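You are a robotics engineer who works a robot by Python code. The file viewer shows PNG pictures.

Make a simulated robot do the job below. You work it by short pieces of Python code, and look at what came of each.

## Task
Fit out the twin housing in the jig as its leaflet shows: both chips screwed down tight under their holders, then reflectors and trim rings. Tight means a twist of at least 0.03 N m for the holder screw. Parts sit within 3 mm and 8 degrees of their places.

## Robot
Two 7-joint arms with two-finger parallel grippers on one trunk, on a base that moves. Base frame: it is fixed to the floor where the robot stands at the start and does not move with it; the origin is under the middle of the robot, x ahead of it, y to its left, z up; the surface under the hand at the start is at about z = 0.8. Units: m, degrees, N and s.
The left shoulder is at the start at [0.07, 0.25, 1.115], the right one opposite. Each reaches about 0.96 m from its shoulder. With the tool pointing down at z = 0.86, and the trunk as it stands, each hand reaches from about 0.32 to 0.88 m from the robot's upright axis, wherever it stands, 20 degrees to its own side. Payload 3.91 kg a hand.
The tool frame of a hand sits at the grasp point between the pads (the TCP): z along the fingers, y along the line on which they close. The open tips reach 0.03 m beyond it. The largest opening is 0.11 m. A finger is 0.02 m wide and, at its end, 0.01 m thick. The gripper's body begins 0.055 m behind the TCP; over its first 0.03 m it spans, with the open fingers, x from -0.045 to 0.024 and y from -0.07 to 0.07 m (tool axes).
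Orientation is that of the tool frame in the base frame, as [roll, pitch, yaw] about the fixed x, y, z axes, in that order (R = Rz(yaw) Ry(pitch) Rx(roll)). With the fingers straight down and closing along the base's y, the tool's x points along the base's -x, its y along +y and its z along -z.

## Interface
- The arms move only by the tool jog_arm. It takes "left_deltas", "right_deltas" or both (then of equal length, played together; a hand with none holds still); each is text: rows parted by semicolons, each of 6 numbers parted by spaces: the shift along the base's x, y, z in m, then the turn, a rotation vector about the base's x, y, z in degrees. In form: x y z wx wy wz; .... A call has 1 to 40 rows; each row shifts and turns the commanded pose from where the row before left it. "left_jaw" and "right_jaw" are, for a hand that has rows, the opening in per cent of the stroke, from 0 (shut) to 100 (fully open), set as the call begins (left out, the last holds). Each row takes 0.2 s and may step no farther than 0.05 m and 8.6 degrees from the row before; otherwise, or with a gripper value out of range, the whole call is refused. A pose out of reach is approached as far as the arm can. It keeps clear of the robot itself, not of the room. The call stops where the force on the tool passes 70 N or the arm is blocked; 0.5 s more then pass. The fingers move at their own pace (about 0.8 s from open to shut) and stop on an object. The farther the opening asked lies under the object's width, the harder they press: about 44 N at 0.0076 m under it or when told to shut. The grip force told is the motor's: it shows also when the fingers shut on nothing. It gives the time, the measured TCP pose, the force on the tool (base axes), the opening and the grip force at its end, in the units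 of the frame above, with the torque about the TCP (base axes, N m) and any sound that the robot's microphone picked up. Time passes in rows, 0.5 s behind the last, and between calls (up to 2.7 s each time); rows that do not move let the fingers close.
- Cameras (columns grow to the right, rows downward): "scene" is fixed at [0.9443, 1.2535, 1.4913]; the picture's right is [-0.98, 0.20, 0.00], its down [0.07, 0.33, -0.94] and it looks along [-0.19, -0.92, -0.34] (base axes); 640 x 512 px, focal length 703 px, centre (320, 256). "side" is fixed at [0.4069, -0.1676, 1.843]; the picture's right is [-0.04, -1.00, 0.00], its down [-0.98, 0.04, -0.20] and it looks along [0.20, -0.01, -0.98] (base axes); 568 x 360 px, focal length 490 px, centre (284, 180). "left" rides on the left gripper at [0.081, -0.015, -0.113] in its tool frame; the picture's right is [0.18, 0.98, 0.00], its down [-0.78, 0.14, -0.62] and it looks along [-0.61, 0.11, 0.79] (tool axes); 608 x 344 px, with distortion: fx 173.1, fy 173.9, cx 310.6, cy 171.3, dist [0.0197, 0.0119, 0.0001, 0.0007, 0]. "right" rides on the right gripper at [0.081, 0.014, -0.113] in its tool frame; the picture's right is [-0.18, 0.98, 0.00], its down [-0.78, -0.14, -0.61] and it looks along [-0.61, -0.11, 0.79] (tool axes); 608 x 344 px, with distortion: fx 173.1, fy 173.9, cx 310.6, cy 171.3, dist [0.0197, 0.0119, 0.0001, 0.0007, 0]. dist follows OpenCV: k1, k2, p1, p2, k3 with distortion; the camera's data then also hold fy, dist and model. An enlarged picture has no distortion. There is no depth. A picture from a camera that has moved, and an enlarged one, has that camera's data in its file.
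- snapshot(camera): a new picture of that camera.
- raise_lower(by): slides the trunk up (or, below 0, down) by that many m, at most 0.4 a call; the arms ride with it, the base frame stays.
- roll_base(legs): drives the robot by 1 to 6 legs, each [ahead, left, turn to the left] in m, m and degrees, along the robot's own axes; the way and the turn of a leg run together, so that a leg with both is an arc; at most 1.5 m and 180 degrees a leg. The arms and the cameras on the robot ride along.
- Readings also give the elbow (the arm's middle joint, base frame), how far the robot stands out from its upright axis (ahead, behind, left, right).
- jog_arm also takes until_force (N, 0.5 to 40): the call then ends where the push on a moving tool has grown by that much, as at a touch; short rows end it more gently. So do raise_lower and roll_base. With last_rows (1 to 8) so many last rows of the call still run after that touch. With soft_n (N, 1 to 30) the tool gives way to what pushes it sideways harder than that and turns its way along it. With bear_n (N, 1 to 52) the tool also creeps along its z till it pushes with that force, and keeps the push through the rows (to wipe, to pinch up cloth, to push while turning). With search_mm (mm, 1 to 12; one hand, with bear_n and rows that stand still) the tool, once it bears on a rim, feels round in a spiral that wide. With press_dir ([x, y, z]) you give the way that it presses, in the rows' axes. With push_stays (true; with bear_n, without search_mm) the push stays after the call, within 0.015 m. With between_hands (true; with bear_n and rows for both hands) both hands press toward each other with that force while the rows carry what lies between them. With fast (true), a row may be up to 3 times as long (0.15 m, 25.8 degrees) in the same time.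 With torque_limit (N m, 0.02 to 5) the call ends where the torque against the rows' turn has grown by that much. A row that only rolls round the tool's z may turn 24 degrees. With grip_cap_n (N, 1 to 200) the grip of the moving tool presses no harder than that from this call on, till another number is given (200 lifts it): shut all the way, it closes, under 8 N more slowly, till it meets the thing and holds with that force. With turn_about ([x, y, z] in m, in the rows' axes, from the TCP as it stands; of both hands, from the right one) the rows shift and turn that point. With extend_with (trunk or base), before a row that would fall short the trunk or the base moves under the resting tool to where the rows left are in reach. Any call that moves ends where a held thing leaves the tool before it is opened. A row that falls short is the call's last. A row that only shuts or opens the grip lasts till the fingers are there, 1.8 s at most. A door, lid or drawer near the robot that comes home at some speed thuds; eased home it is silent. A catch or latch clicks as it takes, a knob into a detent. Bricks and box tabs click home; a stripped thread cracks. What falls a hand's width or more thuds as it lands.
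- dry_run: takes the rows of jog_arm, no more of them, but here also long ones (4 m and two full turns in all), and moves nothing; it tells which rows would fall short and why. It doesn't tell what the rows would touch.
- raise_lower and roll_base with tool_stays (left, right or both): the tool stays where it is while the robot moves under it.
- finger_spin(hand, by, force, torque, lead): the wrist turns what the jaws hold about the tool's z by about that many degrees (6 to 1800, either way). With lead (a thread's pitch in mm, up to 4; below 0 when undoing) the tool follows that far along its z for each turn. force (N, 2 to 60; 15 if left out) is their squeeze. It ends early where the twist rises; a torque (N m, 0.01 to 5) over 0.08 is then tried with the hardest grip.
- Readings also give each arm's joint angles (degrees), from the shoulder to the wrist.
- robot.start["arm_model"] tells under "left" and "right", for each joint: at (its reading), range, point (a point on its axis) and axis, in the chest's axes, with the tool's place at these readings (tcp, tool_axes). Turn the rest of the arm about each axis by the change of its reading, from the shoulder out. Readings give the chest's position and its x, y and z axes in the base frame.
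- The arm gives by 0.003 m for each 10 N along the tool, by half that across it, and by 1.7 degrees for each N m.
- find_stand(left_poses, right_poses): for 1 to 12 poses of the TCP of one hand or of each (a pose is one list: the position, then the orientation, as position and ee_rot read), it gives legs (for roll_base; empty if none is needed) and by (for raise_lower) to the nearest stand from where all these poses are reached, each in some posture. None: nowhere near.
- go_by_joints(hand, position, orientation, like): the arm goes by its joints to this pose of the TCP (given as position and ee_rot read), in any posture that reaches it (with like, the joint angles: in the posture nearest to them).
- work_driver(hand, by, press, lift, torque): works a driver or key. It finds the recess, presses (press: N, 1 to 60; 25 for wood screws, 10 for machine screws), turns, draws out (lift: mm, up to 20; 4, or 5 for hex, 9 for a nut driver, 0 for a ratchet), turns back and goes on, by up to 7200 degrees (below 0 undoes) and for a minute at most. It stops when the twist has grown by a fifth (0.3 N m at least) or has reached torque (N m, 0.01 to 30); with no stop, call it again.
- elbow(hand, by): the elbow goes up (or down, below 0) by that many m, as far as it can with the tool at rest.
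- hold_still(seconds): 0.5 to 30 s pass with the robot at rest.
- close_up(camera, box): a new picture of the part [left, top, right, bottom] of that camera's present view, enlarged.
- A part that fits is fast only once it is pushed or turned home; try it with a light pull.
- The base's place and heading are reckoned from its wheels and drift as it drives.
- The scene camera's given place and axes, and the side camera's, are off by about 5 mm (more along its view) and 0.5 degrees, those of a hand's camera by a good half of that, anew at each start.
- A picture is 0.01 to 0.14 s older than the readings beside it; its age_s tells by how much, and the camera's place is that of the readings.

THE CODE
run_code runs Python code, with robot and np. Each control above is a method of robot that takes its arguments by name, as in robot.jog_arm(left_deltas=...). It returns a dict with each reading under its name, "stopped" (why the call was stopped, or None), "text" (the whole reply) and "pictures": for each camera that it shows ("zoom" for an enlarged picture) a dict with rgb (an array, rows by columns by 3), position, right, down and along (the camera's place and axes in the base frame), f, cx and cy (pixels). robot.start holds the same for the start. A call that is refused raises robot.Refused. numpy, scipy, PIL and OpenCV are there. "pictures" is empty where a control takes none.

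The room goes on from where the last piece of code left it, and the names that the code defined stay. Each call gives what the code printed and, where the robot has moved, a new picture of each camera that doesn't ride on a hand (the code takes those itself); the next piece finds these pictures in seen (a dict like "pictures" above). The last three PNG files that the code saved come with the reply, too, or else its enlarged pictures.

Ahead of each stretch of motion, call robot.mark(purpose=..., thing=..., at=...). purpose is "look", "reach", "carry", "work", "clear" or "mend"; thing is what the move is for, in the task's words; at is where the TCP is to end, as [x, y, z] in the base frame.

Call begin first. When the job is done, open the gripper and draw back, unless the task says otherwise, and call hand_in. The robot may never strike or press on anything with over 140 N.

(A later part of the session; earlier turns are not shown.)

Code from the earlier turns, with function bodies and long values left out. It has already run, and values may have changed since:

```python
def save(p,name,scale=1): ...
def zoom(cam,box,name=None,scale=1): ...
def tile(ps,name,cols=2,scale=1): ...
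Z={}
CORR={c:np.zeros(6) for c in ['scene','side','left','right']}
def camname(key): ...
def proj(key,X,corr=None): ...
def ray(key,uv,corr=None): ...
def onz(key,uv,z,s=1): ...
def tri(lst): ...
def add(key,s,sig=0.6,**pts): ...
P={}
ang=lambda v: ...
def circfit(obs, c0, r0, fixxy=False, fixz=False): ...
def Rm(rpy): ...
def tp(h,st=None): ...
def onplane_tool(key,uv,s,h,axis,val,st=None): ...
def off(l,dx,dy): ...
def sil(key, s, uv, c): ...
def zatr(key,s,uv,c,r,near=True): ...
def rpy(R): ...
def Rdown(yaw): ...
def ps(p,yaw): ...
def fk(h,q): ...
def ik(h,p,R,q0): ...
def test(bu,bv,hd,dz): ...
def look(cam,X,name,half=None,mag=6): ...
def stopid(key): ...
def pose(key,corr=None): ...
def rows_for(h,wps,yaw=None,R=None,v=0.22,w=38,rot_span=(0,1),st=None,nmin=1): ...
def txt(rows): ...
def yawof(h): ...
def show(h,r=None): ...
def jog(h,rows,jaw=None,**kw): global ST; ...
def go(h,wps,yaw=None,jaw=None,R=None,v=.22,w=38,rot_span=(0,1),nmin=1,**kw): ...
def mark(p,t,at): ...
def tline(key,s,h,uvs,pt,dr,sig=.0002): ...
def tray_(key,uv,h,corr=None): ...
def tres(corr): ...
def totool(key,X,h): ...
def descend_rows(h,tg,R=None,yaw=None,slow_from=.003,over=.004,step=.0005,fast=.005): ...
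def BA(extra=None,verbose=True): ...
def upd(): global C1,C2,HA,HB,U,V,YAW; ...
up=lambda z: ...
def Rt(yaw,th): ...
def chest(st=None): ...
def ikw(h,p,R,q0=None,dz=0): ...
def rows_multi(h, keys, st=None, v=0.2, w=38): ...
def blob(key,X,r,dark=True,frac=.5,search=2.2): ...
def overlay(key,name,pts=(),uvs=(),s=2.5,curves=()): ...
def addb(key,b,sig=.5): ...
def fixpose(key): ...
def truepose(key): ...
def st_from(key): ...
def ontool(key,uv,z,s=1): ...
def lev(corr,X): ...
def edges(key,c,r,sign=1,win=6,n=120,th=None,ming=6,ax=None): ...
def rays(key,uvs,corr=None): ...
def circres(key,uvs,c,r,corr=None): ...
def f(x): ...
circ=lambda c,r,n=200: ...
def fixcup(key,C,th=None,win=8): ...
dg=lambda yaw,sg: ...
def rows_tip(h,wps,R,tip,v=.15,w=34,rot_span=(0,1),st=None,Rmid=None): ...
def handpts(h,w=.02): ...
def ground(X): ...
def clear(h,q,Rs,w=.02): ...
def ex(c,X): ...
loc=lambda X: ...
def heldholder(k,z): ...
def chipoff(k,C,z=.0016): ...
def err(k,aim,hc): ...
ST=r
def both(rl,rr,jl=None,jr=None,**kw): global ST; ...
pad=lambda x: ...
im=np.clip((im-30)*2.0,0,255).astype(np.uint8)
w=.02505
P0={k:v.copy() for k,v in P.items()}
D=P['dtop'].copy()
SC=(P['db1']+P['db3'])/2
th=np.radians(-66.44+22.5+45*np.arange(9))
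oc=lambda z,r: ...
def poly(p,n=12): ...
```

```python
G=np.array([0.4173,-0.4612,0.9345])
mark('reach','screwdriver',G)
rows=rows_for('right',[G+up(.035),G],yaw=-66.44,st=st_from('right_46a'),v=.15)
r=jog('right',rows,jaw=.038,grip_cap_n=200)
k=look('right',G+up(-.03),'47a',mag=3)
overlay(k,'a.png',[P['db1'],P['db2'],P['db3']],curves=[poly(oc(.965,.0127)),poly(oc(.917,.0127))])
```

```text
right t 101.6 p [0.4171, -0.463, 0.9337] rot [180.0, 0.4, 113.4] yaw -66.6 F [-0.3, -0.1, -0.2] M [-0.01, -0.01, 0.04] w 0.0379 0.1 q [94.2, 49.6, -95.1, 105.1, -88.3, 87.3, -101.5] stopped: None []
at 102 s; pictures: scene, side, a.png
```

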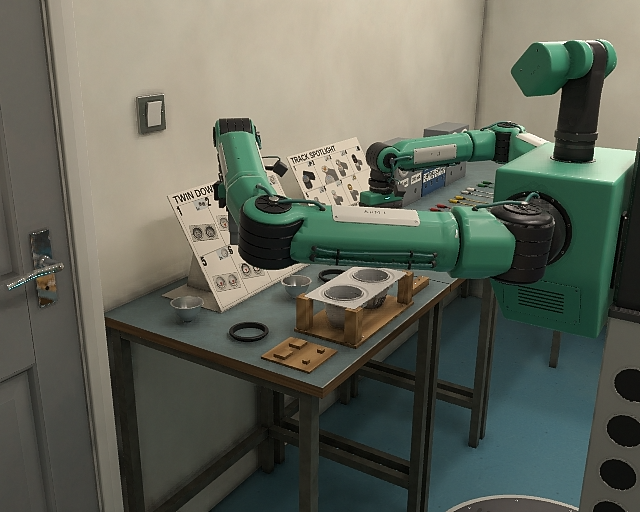

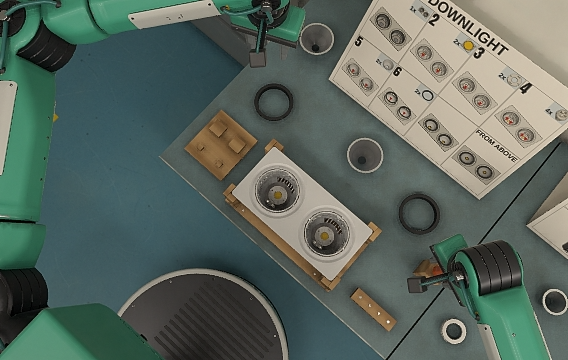

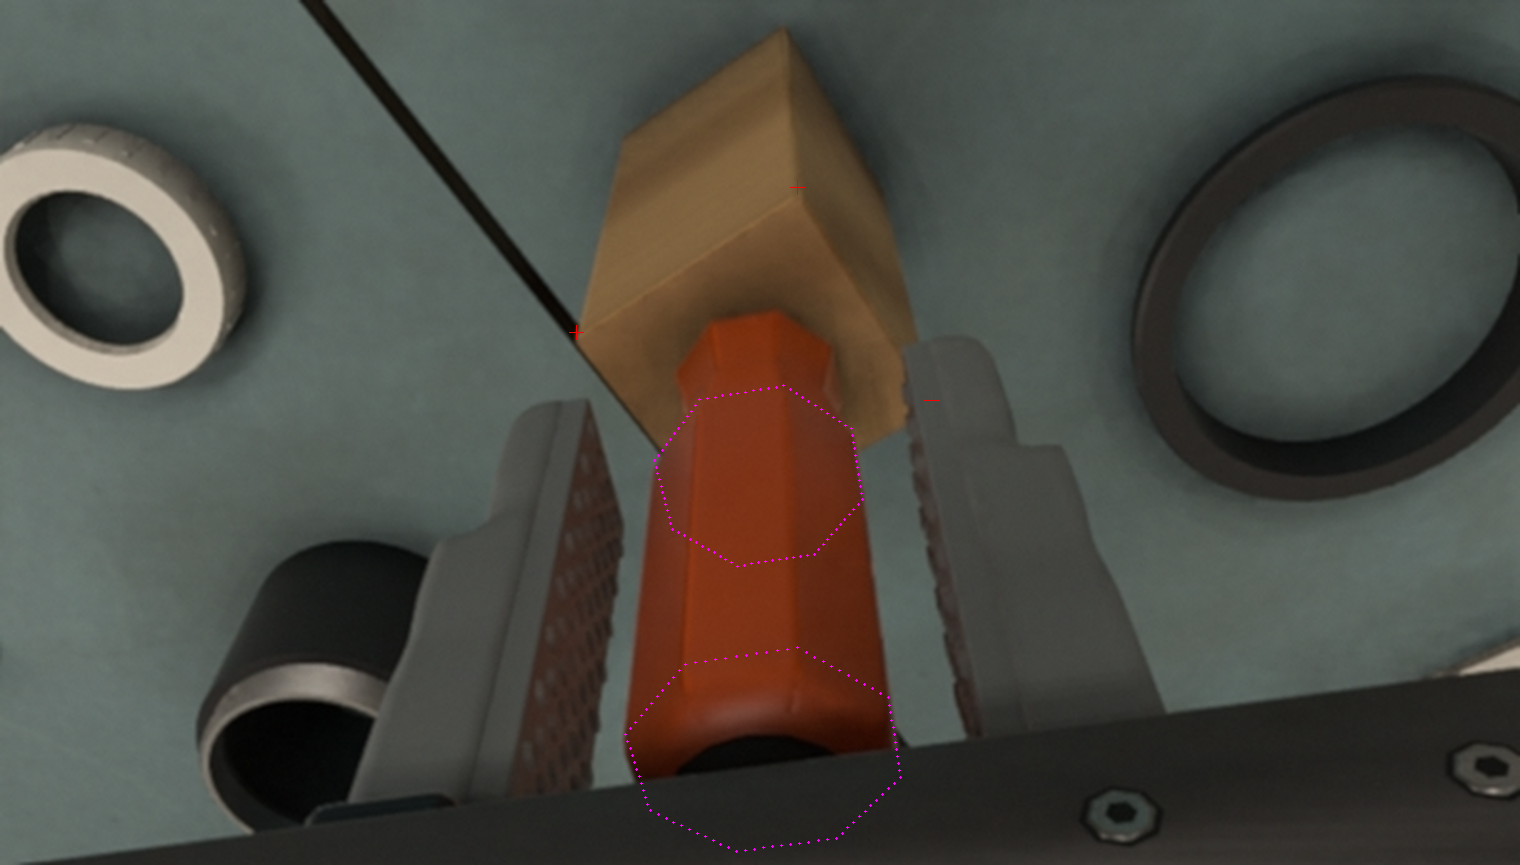

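```python
add('right_47a',2.5,db2=(799,197),db3=(577,343),db4=(785,28),db5=(624,138))
add('right_46a',2.5,db4=(793,30),db5=(667,118)); add('right_46b',2.5,db4=(491,443),db5=(398,510))
P['db4']=np.r_[P['db2'][:2],.799]; P['db5']=np.r_[P['db3'][:2],.799]
print(onz('right_46a',(793,30),.799,2.5),P['db2'],onz('right_46a',(667,118),.799,2.5),P['db3'])
P['db4']=onz('right_46a',(793,30),.799,2.5); P['db5']=onz('right_46a',(667,118),.799,2.5)
Z['right_47f']=robot.snapshot(camera='right')['pictures']['right']
k=look('right',P['q3'],'47b',mag=3); overlay(k,'b.png',[P[n] for n in ['q1','q2','q3','q4','s4','s3']])
fixpose('right_47a'); print(truepose('right_47a')[0],rpy(truepose('right_47a')[1]))
print(totool('right_47a',D,'right')*1000, totool('right_47a',SC,'right')*1000)
overlay('right_47a','a.png',[P['db1'],P['db2'],P['db3']],curves=[poly(oc(.965,.0127)),poly(oc(.917,.0127))])
```

```text
[ 0.4171 -0.4365  0.799 ] [ 0.4165 -0.4364  0.8858] [ 0.3923 -0.462   0.799 ] [ 0.3923 -0.4619  0.8865]
fix [-0.15 -1.33  0.45] [-0.04 -0.    0.01] max res 1.6
[ 0.4167 -0.4618  0.9336] [-179.9673    0.3071  113.3741]
[  0.2589   0.7632 -41.991 ] [ 0.4458  0.787  47.2829]
at 102 s; pictures: b.png, a.png
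```

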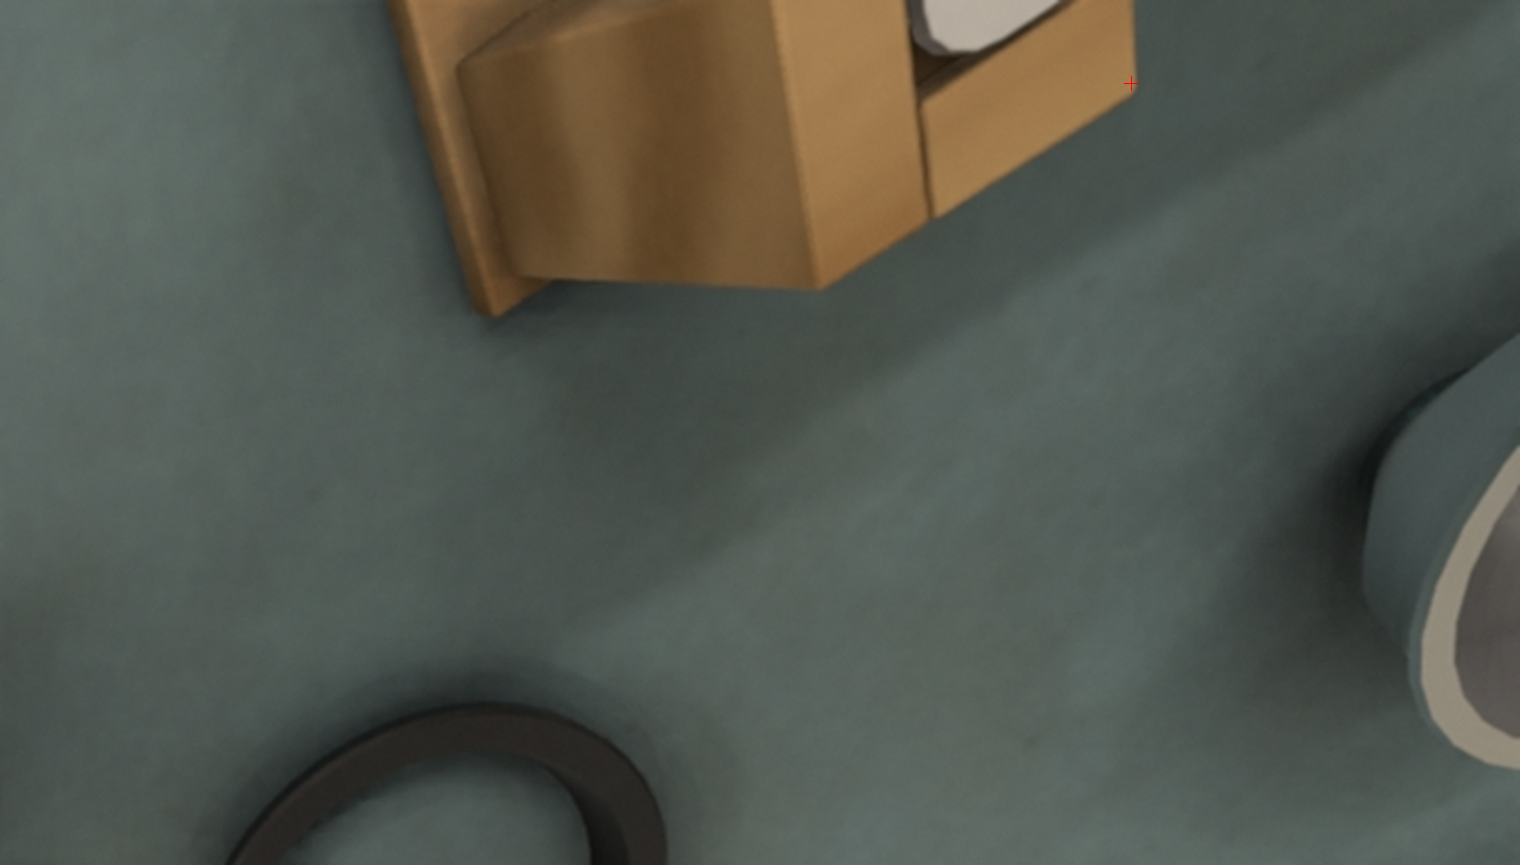

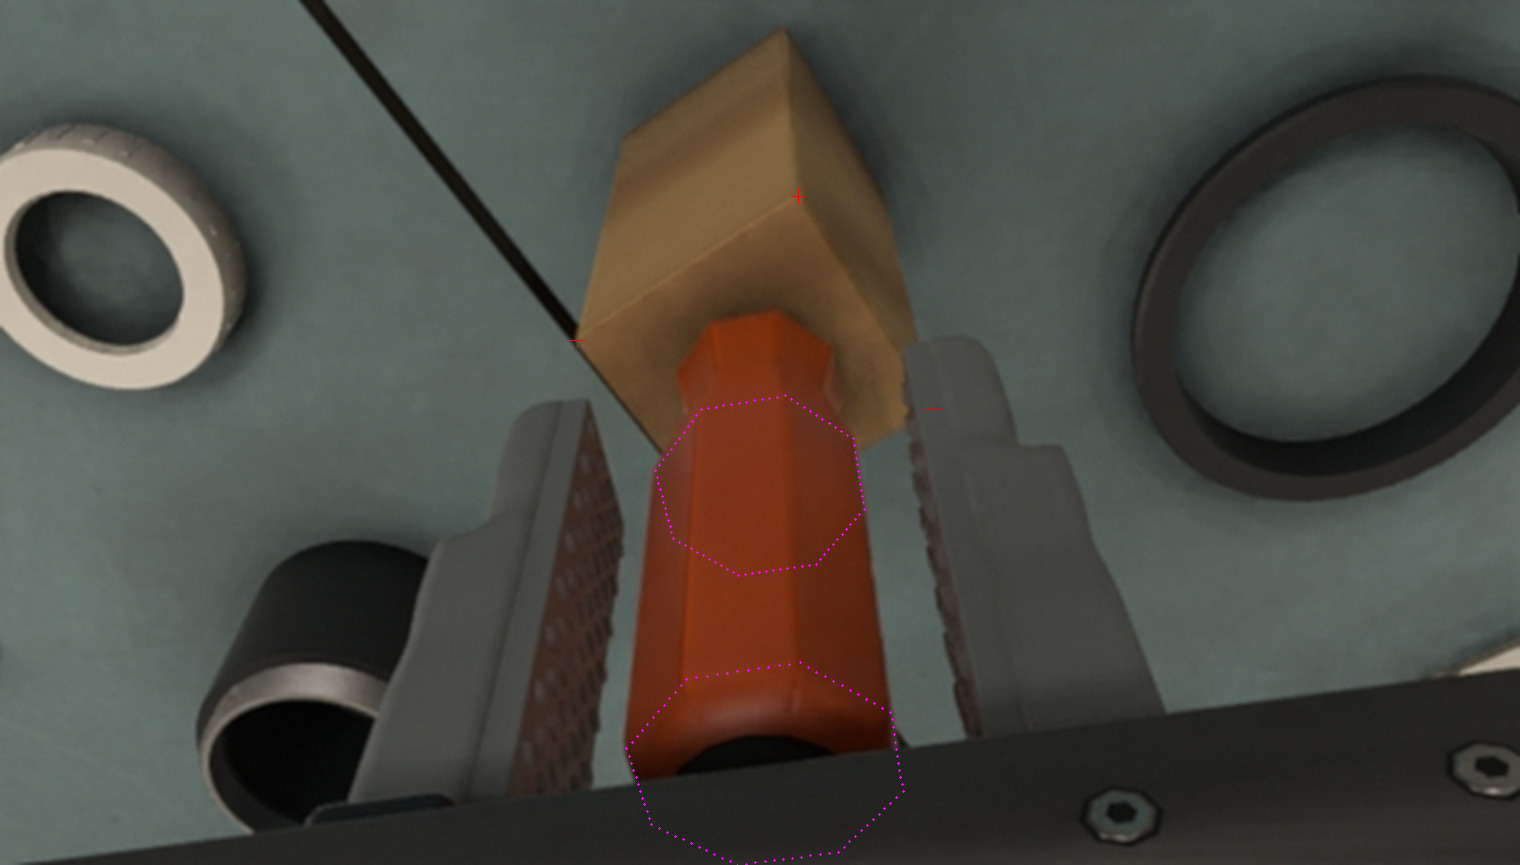

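```python
mark('reach','screwdriver',G)
p,R=truepose('right_47a')
d=R@np.array([0.0002,0.0005,0])
r=jog('right',np.array([np.r_[d,0,0,0],np.zeros(6),np.zeros(6)]),jaw=0)
k=look('right',G+up(-.03),'48a',mag=3); save(Z[k],'a.png',2)
for j in robot.start['arm_model']['right']['joints'] if 'joints' in robot.start['arm_model']['right'] else [robot.start['arm_model']['right']]: print(j)
```

```text
right t 102.5 p [0.4186, -0.4624, 0.934] rot [-179.9, 0.4, 113.4] yaw -66.6 F [0.3, -1.3, -0.6] M [-0.03, 0.0, 0.0] w 0.0247 43.7 q [94.2, 49.4, -95.1, 105.0, -88.3, 87.3, -101.3] stopped: None []
{'at': [111.78, 74.83, -79.46, 115.67, -69.88, 115.29, -134.14], 'range': [[-66.0, 170.0], [-23.0, 147.0], [-147.0, 147.0], [2.0, 144.0], [-164.0, 164.0], [-115.0, 115.0], [-172.0, 172.0]], 'point': [[0.0659, -0.1729, 0.0008], [0.0659, -0.2485, 0.0009], [0.095, -0.3643, 0.0128], [0.1791, -0.6293, 0.0511], [0.2647, -0.5675, 0.1084], [0.4222, -0.4038, 0.2165], [0.4226, -0.4039, 0.1615]], 'axis': [[0.0, -1.0, 0.0014], [0.3745, -0.0013, -0.9272], [0.2426, -0.965, 0.0993], [-0.5319, -0.0467, 0.8455], [0.6262, 0.6505, 0.4299], [-0.7183, 0.6957, -0.0065], [0.0068, -0.0024, -1.0]], 'slides': [False, False, False, False, False, False, False], 'tcp': [0.4235, -0.4043, 0.0265], 'tool_axes': [[-1.0, -0.0009, -0.0068], [-0.0008, 1.0, -0.0024], [0.0068, -0.0024, -1.0]]}
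at 103 s; pictures: scene, side, a.png
```

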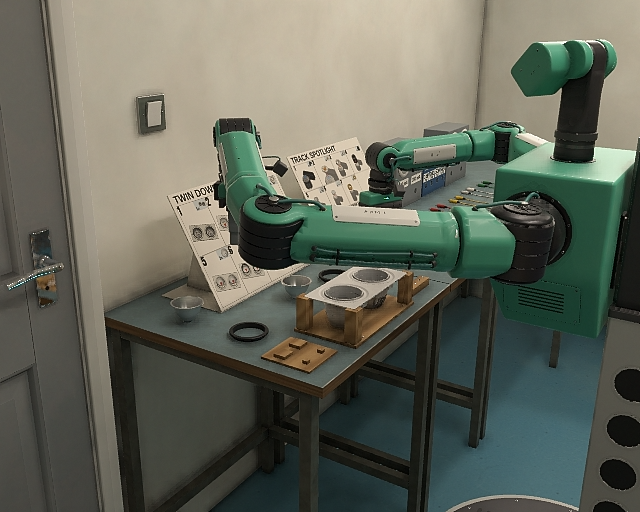

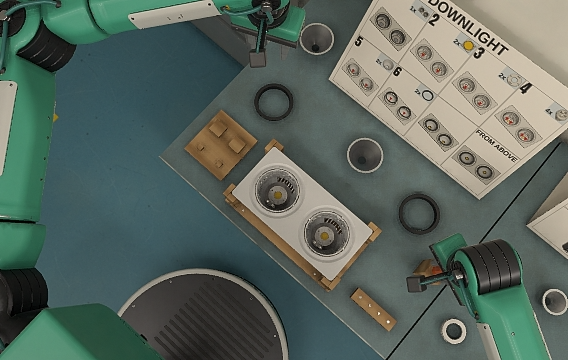

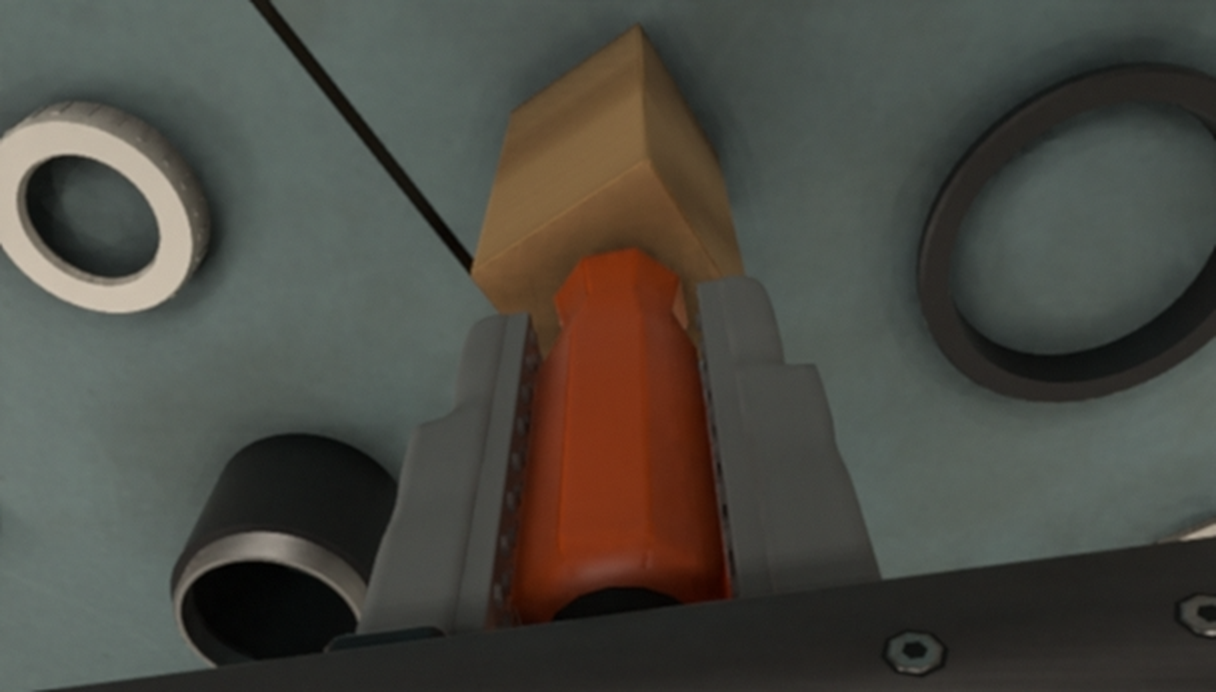

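```python
add('right_48a',2,db2=(646,158),db3=(472,272),db4=(639,26),db5=(511,113)); fixpose('right_48a')
GRIP=truepose('right_48a'); print(GRIP[0],rpy(GRIP[1]),totool('right_48a',SC,'right')*1000)
mark('carry','screwdriver',G+up(.105))
r=go('right',[tp('right')[0]+up(.105)],v=.15)
k=look('right',tp('right')[0]+up(-.12),'49a',mag=6); save(Z[k],'a.png',2.5)
k=look('scene',tp('right')[0]+up(-.10),'49',mag=6); Z[k]['st']={a:ST[a] for a in ST if a.startswith('right')}; save(Z[k],'b.png',2)
```

```text
fix [-1.08 -0.8  -0.75] [ 0.05 -0.03  0.01] max res 1.3
[ 0.4184 -0.4613  0.9341] [-179.8459    0.1012  113.4739] [ 0.4626 -0.8537 47.8071]
right t 104.0 p [0.4174, -0.4623, 1.0378] rot [180.0, 0.3, 113.4] yaw -66.6 F [0.1, 0.1, -0.7] M [-0.01, 0.0, -0.01] w 0.0247 44.2 q [102.8, 48.6, -90.0, 102.7, -80.0, 97.3, -102.1] stopped: None []
at 104 s; pictures: scene, side, a.png, b.png
```

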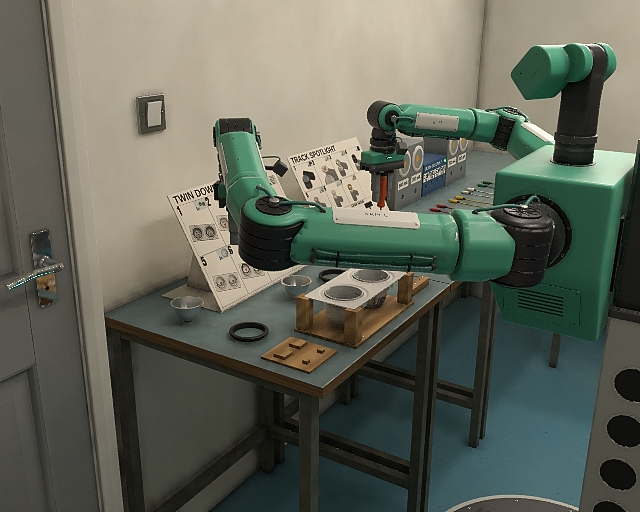

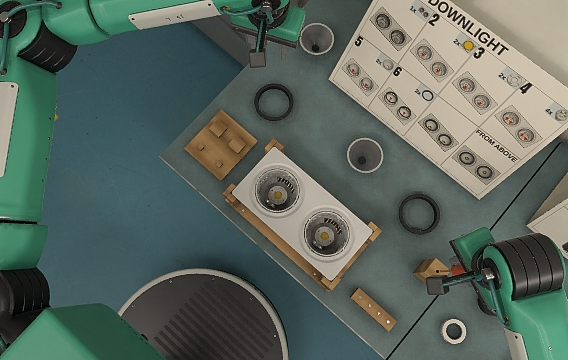

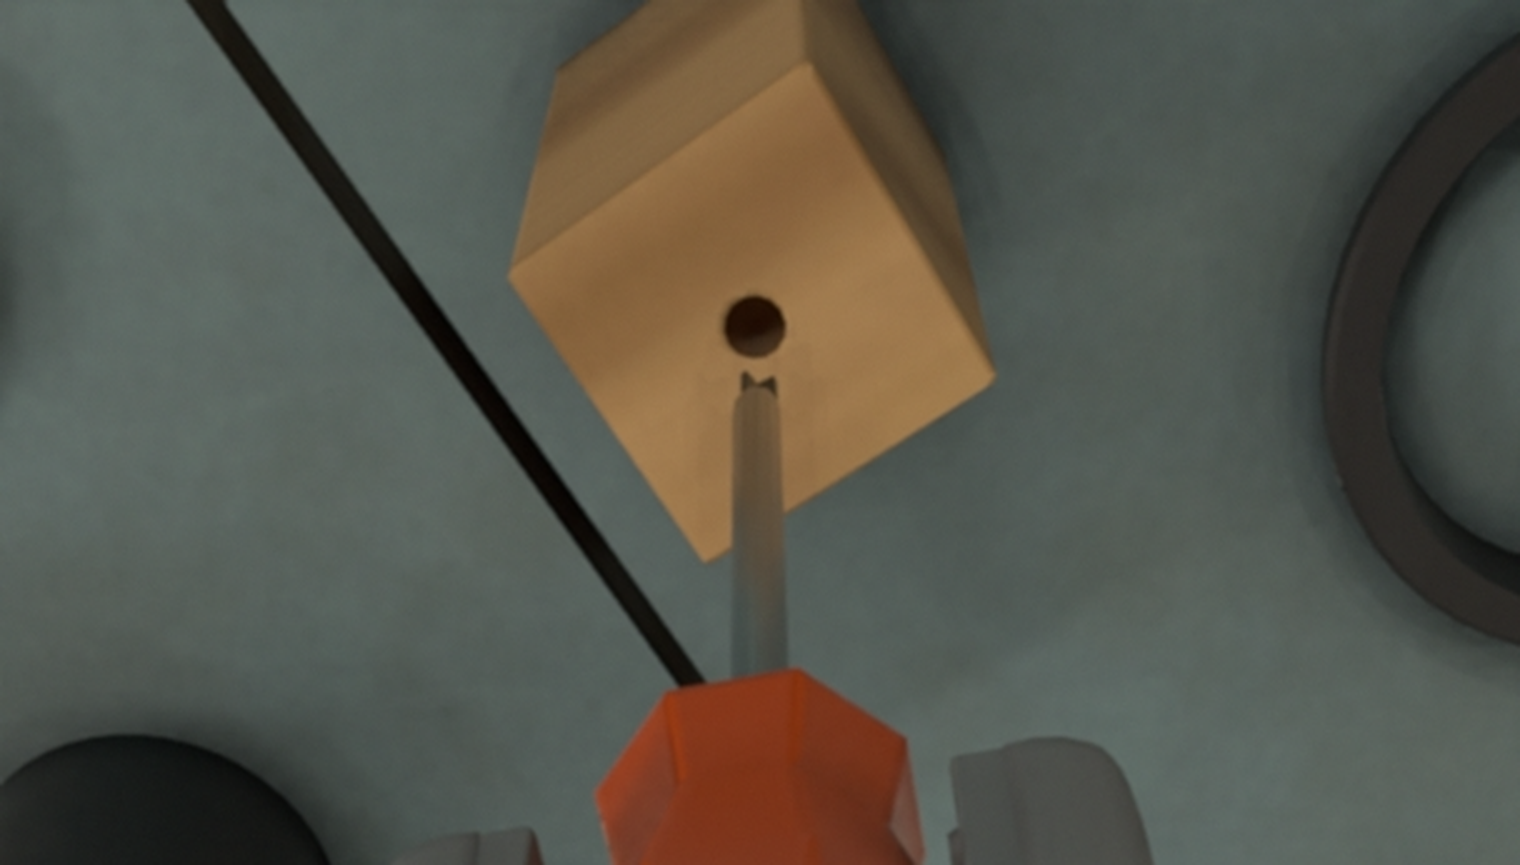

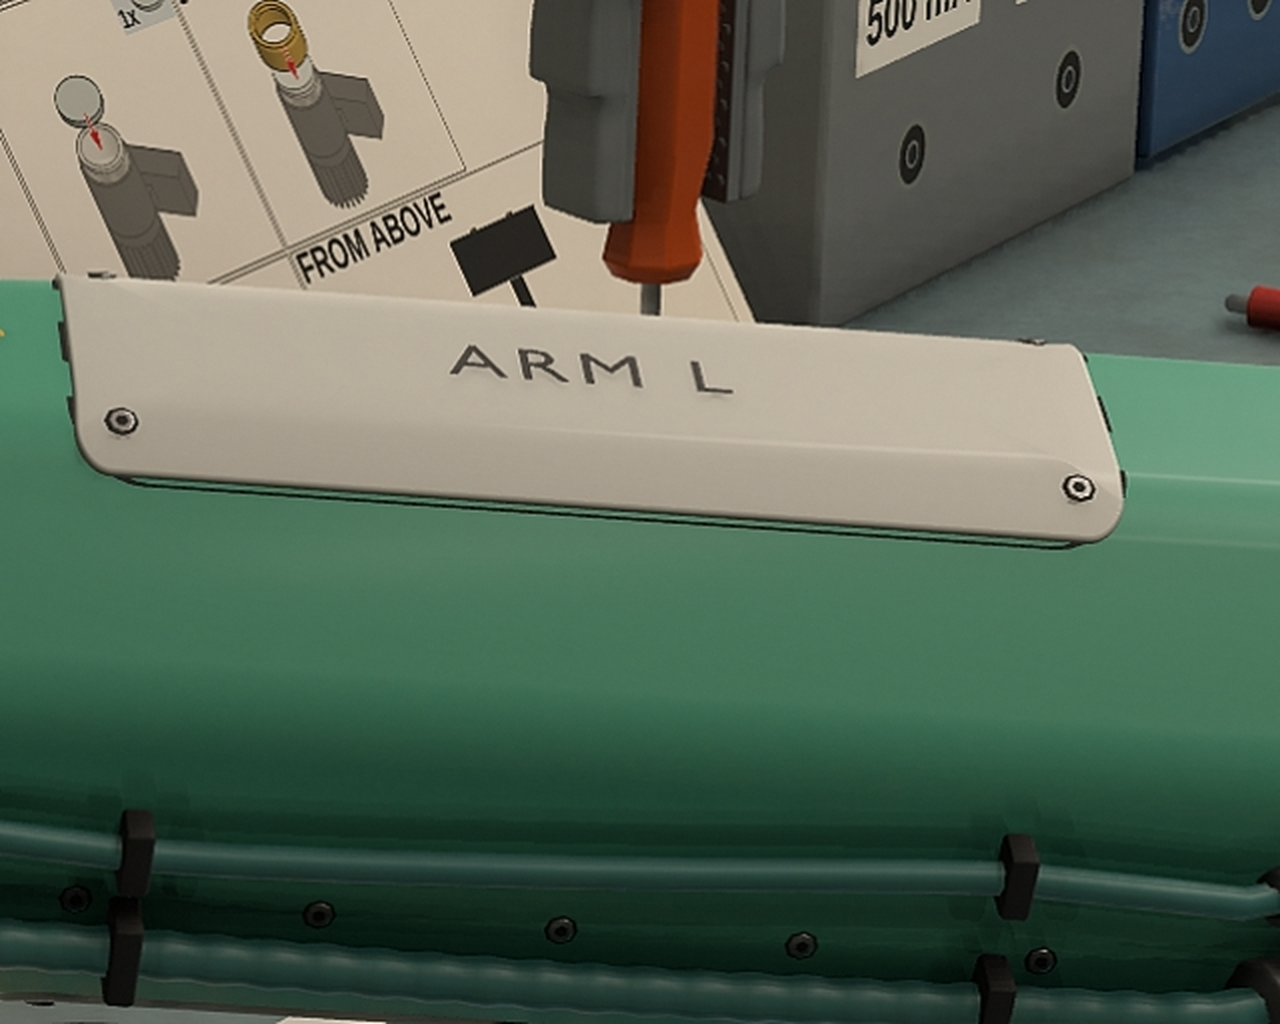

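```python
add('right_49a',2.5,db2=(810,62),db3=(509,276),db1=(996,376),db5=(556,72),db6=(706,563),dh=(755,326)); fixpose('right_49a')
P['dh']=onz('right_49a',(755,326),.8862,2.5); P['db6']=onz('right_49a',(706,563),.8862,2.5); print(P['dh'],SC,P['db6'])
def onx(key,uv,x,s=2.5,h='right'):
    t,d=tray_(key,np.array(uv)/s,h); return t+d*(x-t[0])/d[0]
for uv in [(758,384),(745,372),(773,376),(758,388),(733,410),(781,410),(732,675),(788,668)]:
    print(uv,[(onx('right_49a',uv,x)*1000).round(2) for x in (0.0005,0.0015,.0025)])
im=Z['right_49a']['rgb'][125:185,275:335]; save(im,'a.png',14)
# scene view of the handle's base centre
Z['scene_49']['st']=st_from('right_49a')
for uv in [(651,290),(651,312),(604,262),(702,262)]:
    t,d=tray_('scene_49',np.array(uv)/2,'right'); kk=-(t[:2]@d[:2])/(d[:2]@d[:2]); print(uv,((t+kk*d)*1000).round(2))
```

```text
fix [-0.18 -0.78 -0.22] [0.06 0.02 0.08] max res 1.7
[ 0.4172 -0.4613  0.8862] [ 0.4173 -0.4613  0.8863] [ 0.4179 -0.4865  0.8862]
(758, 384) [array([  0.5 ,   0.4 , 135.73]), array([  1.5 ,   0.55, 132.56]), array([  2.5 ,   0.71, 129.39])]
(745, 372) [array([  0.5 ,  -0.86, 140.04]), array([  1.5 ,  -0.69, 136.81]), array([  2.5 ,  -0.51, 133.59])]
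(773, 376) [array([  0.5 ,   1.87, 137.29]), array([  1.5 ,   2.01, 134.1 ]), array([  2.5 ,   2.15, 130.92])]
(758, 388) [array([  0.5 ,   0.39, 134.55]), array([  1.5 ,   0.55, 131.4 ]), array([  2.5 ,   0.71, 128.24])]
(733, 410) [array([  0.5 ,  -2.03, 129.5 ]), array([  1.5 ,  -1.84, 126.41]), array([  2.5 ,  -1.65, 123.33])]
(781, 410) [array([  0.5 ,   2.52, 127.05]), array([  1.5 ,   2.66, 123.99]), array([  2.5 ,   2.79, 120.93])]
(732, 675) [array([ 0.5 , -1.97, 68.96]), array([ 1.5 , -1.78, 66.63]), array([ 2.5 , -1.59, 64.3 ])]
(788, 668) [array([ 0.5 ,  2.32, 68.49]), array([ 1.5 ,  2.46, 66.17]), array([ 2.5 ,  2.59, 63.84])]
(651, 290) [ 0.41 -0.49 50.64]
(651, 312) [ 0.55 -0.64 55.59]
(604, 262) [-6.29  7.51 44.71]
(702, 262) [ 7.43 -8.66 43.9 ]
at 104 s; pictures: a.png
```

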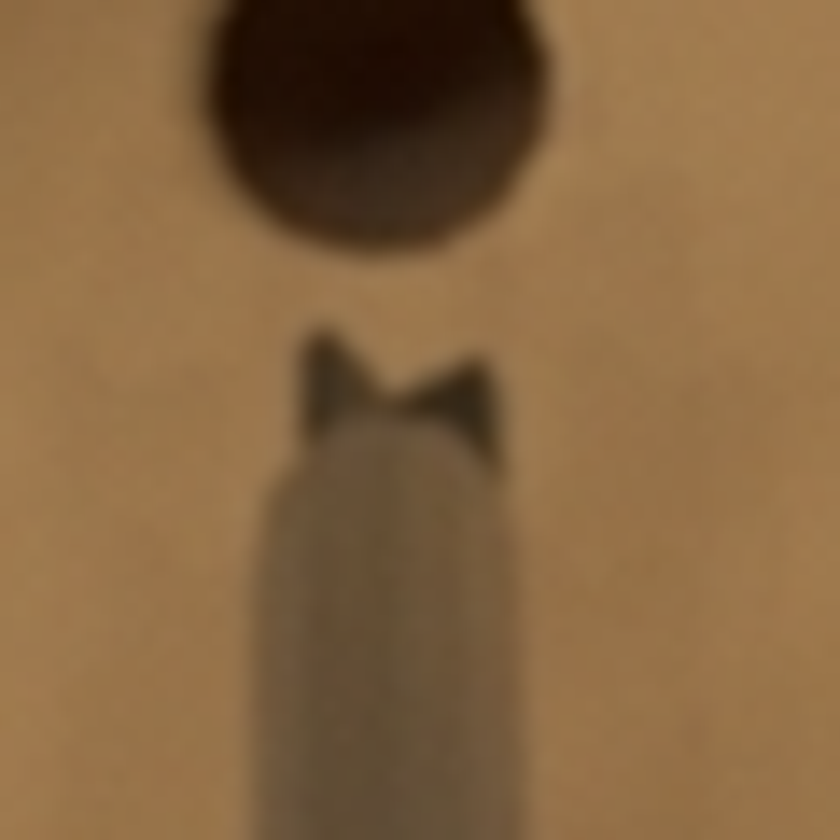

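```python
p=zoom('side',[470,60,568,160]); save(p,'a.png',2.2)
k=look('side',P['s2'],'50s',mag=6); save(Z[k],'b.png',2.2)
k=look('right',P['s3'],'50s',mag=6); save(Z[k],'c.png',2.5)
```

```text
at 104 s; pictures: a.png, b.png, c.png
```

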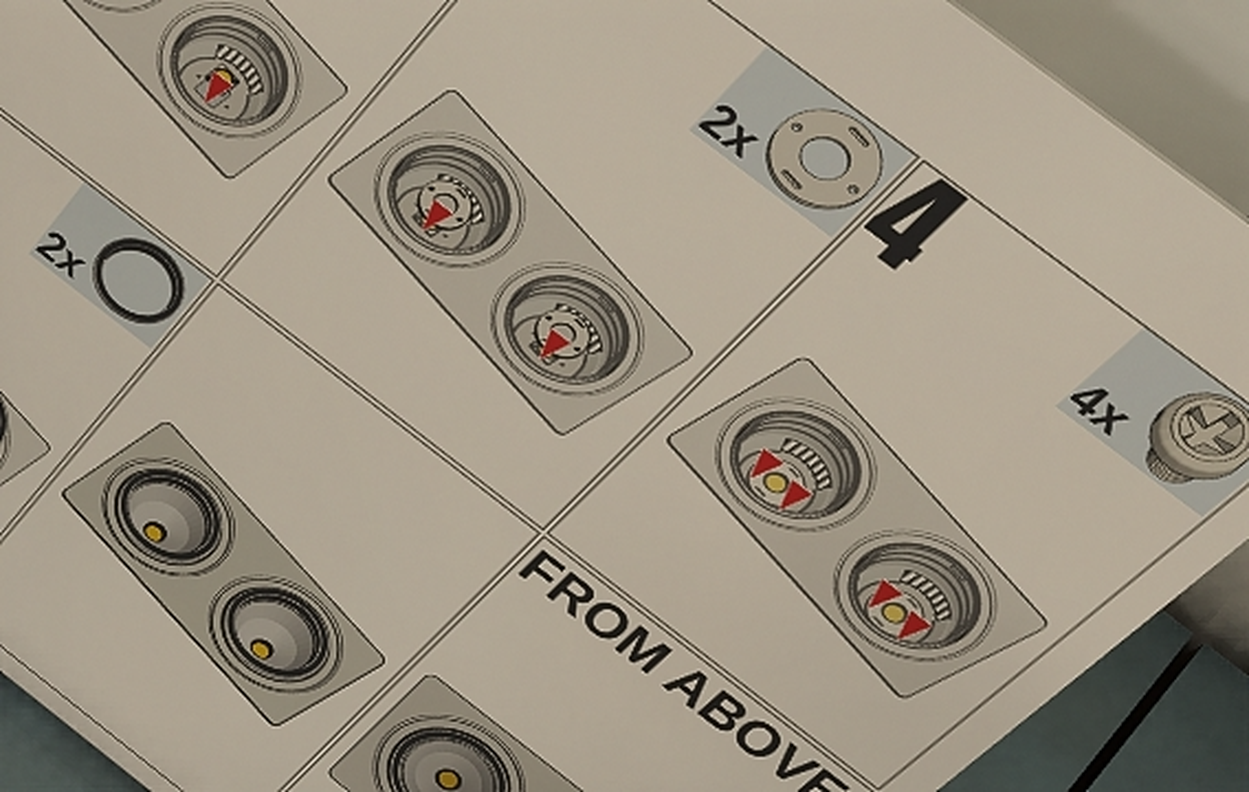

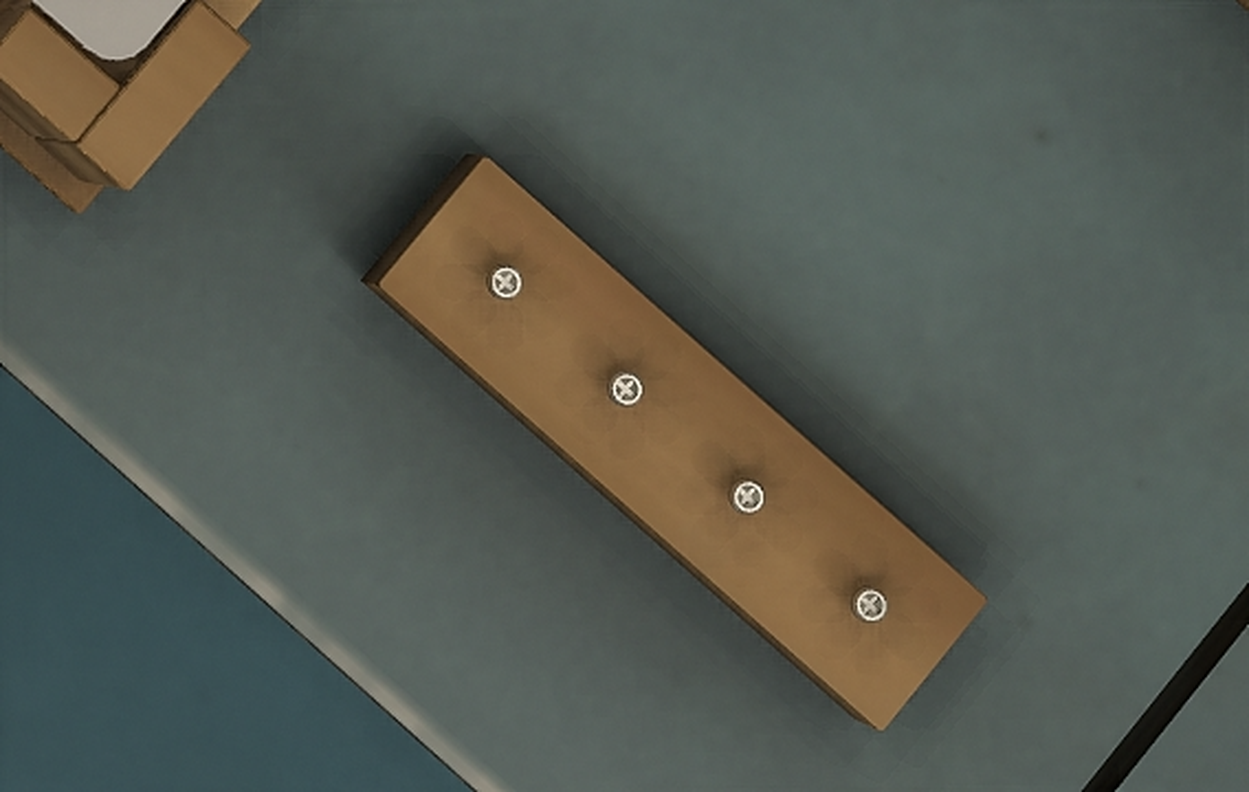

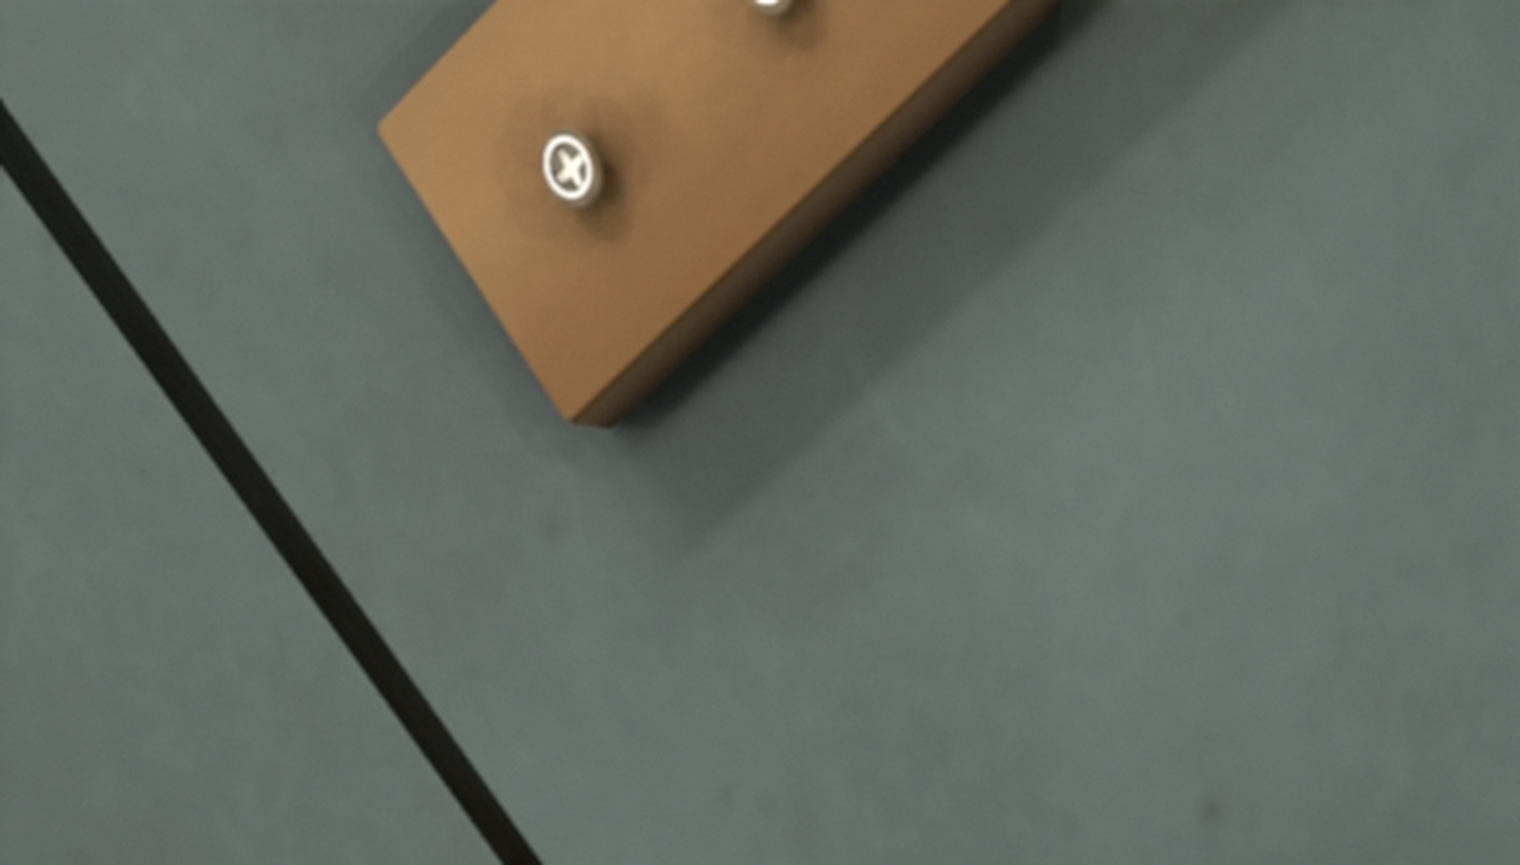

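```python
TIP=np.array([0.0005,0.0003,0.1350]); YD=-66.44
def tcp_for(X,R=None,tip=None):
    R=Rdown(YD) if R is None else R
    return np.array(X)-R@(TIP if tip is None else tip)
T=tcp_for(P['s1']+up(.008)); p=truepose('right_49a')[0]
mark('reach','holder screw',T)
rows=rows_for('right',[p+(T-p)*np.array([.35,.35,0.0]),p+(T-p)*np.array([.85,.85,0.55]),T],yaw=YD,st=st_from('right_49a'))
r=jog('right',rows)
k=look('right',P['s1'],'51a',mag=6); overlay(k,'a.png',[P['s1'],P['s2']])
k=look('right',P['s1'],'51b',mag=2); overlay(k,'b.png',[P[n] for n in ['s1','s2','s3','s4','q1','q3','q4','q6','db2','db3','db1','db4']])
k=look('scene',P['s1']+up(.03),'51',mag=6); save(Z[k],'c.png',2)
```

```text
right t 105.6 p [0.374, -0.3206, 0.9677] rot [179.9, -0.1, 113.9] yaw -66.1 F [0.3, 0.6, -0.5] M [0.0, -0.02, 0.0] w 0.0247 44.0 q [98.0, 48.4, -91.9, 127.0, -83.5, 89.9, -78.8] stopped: None []
at 106 s; pictures: scene, side, a.png, b.png, c.png
```

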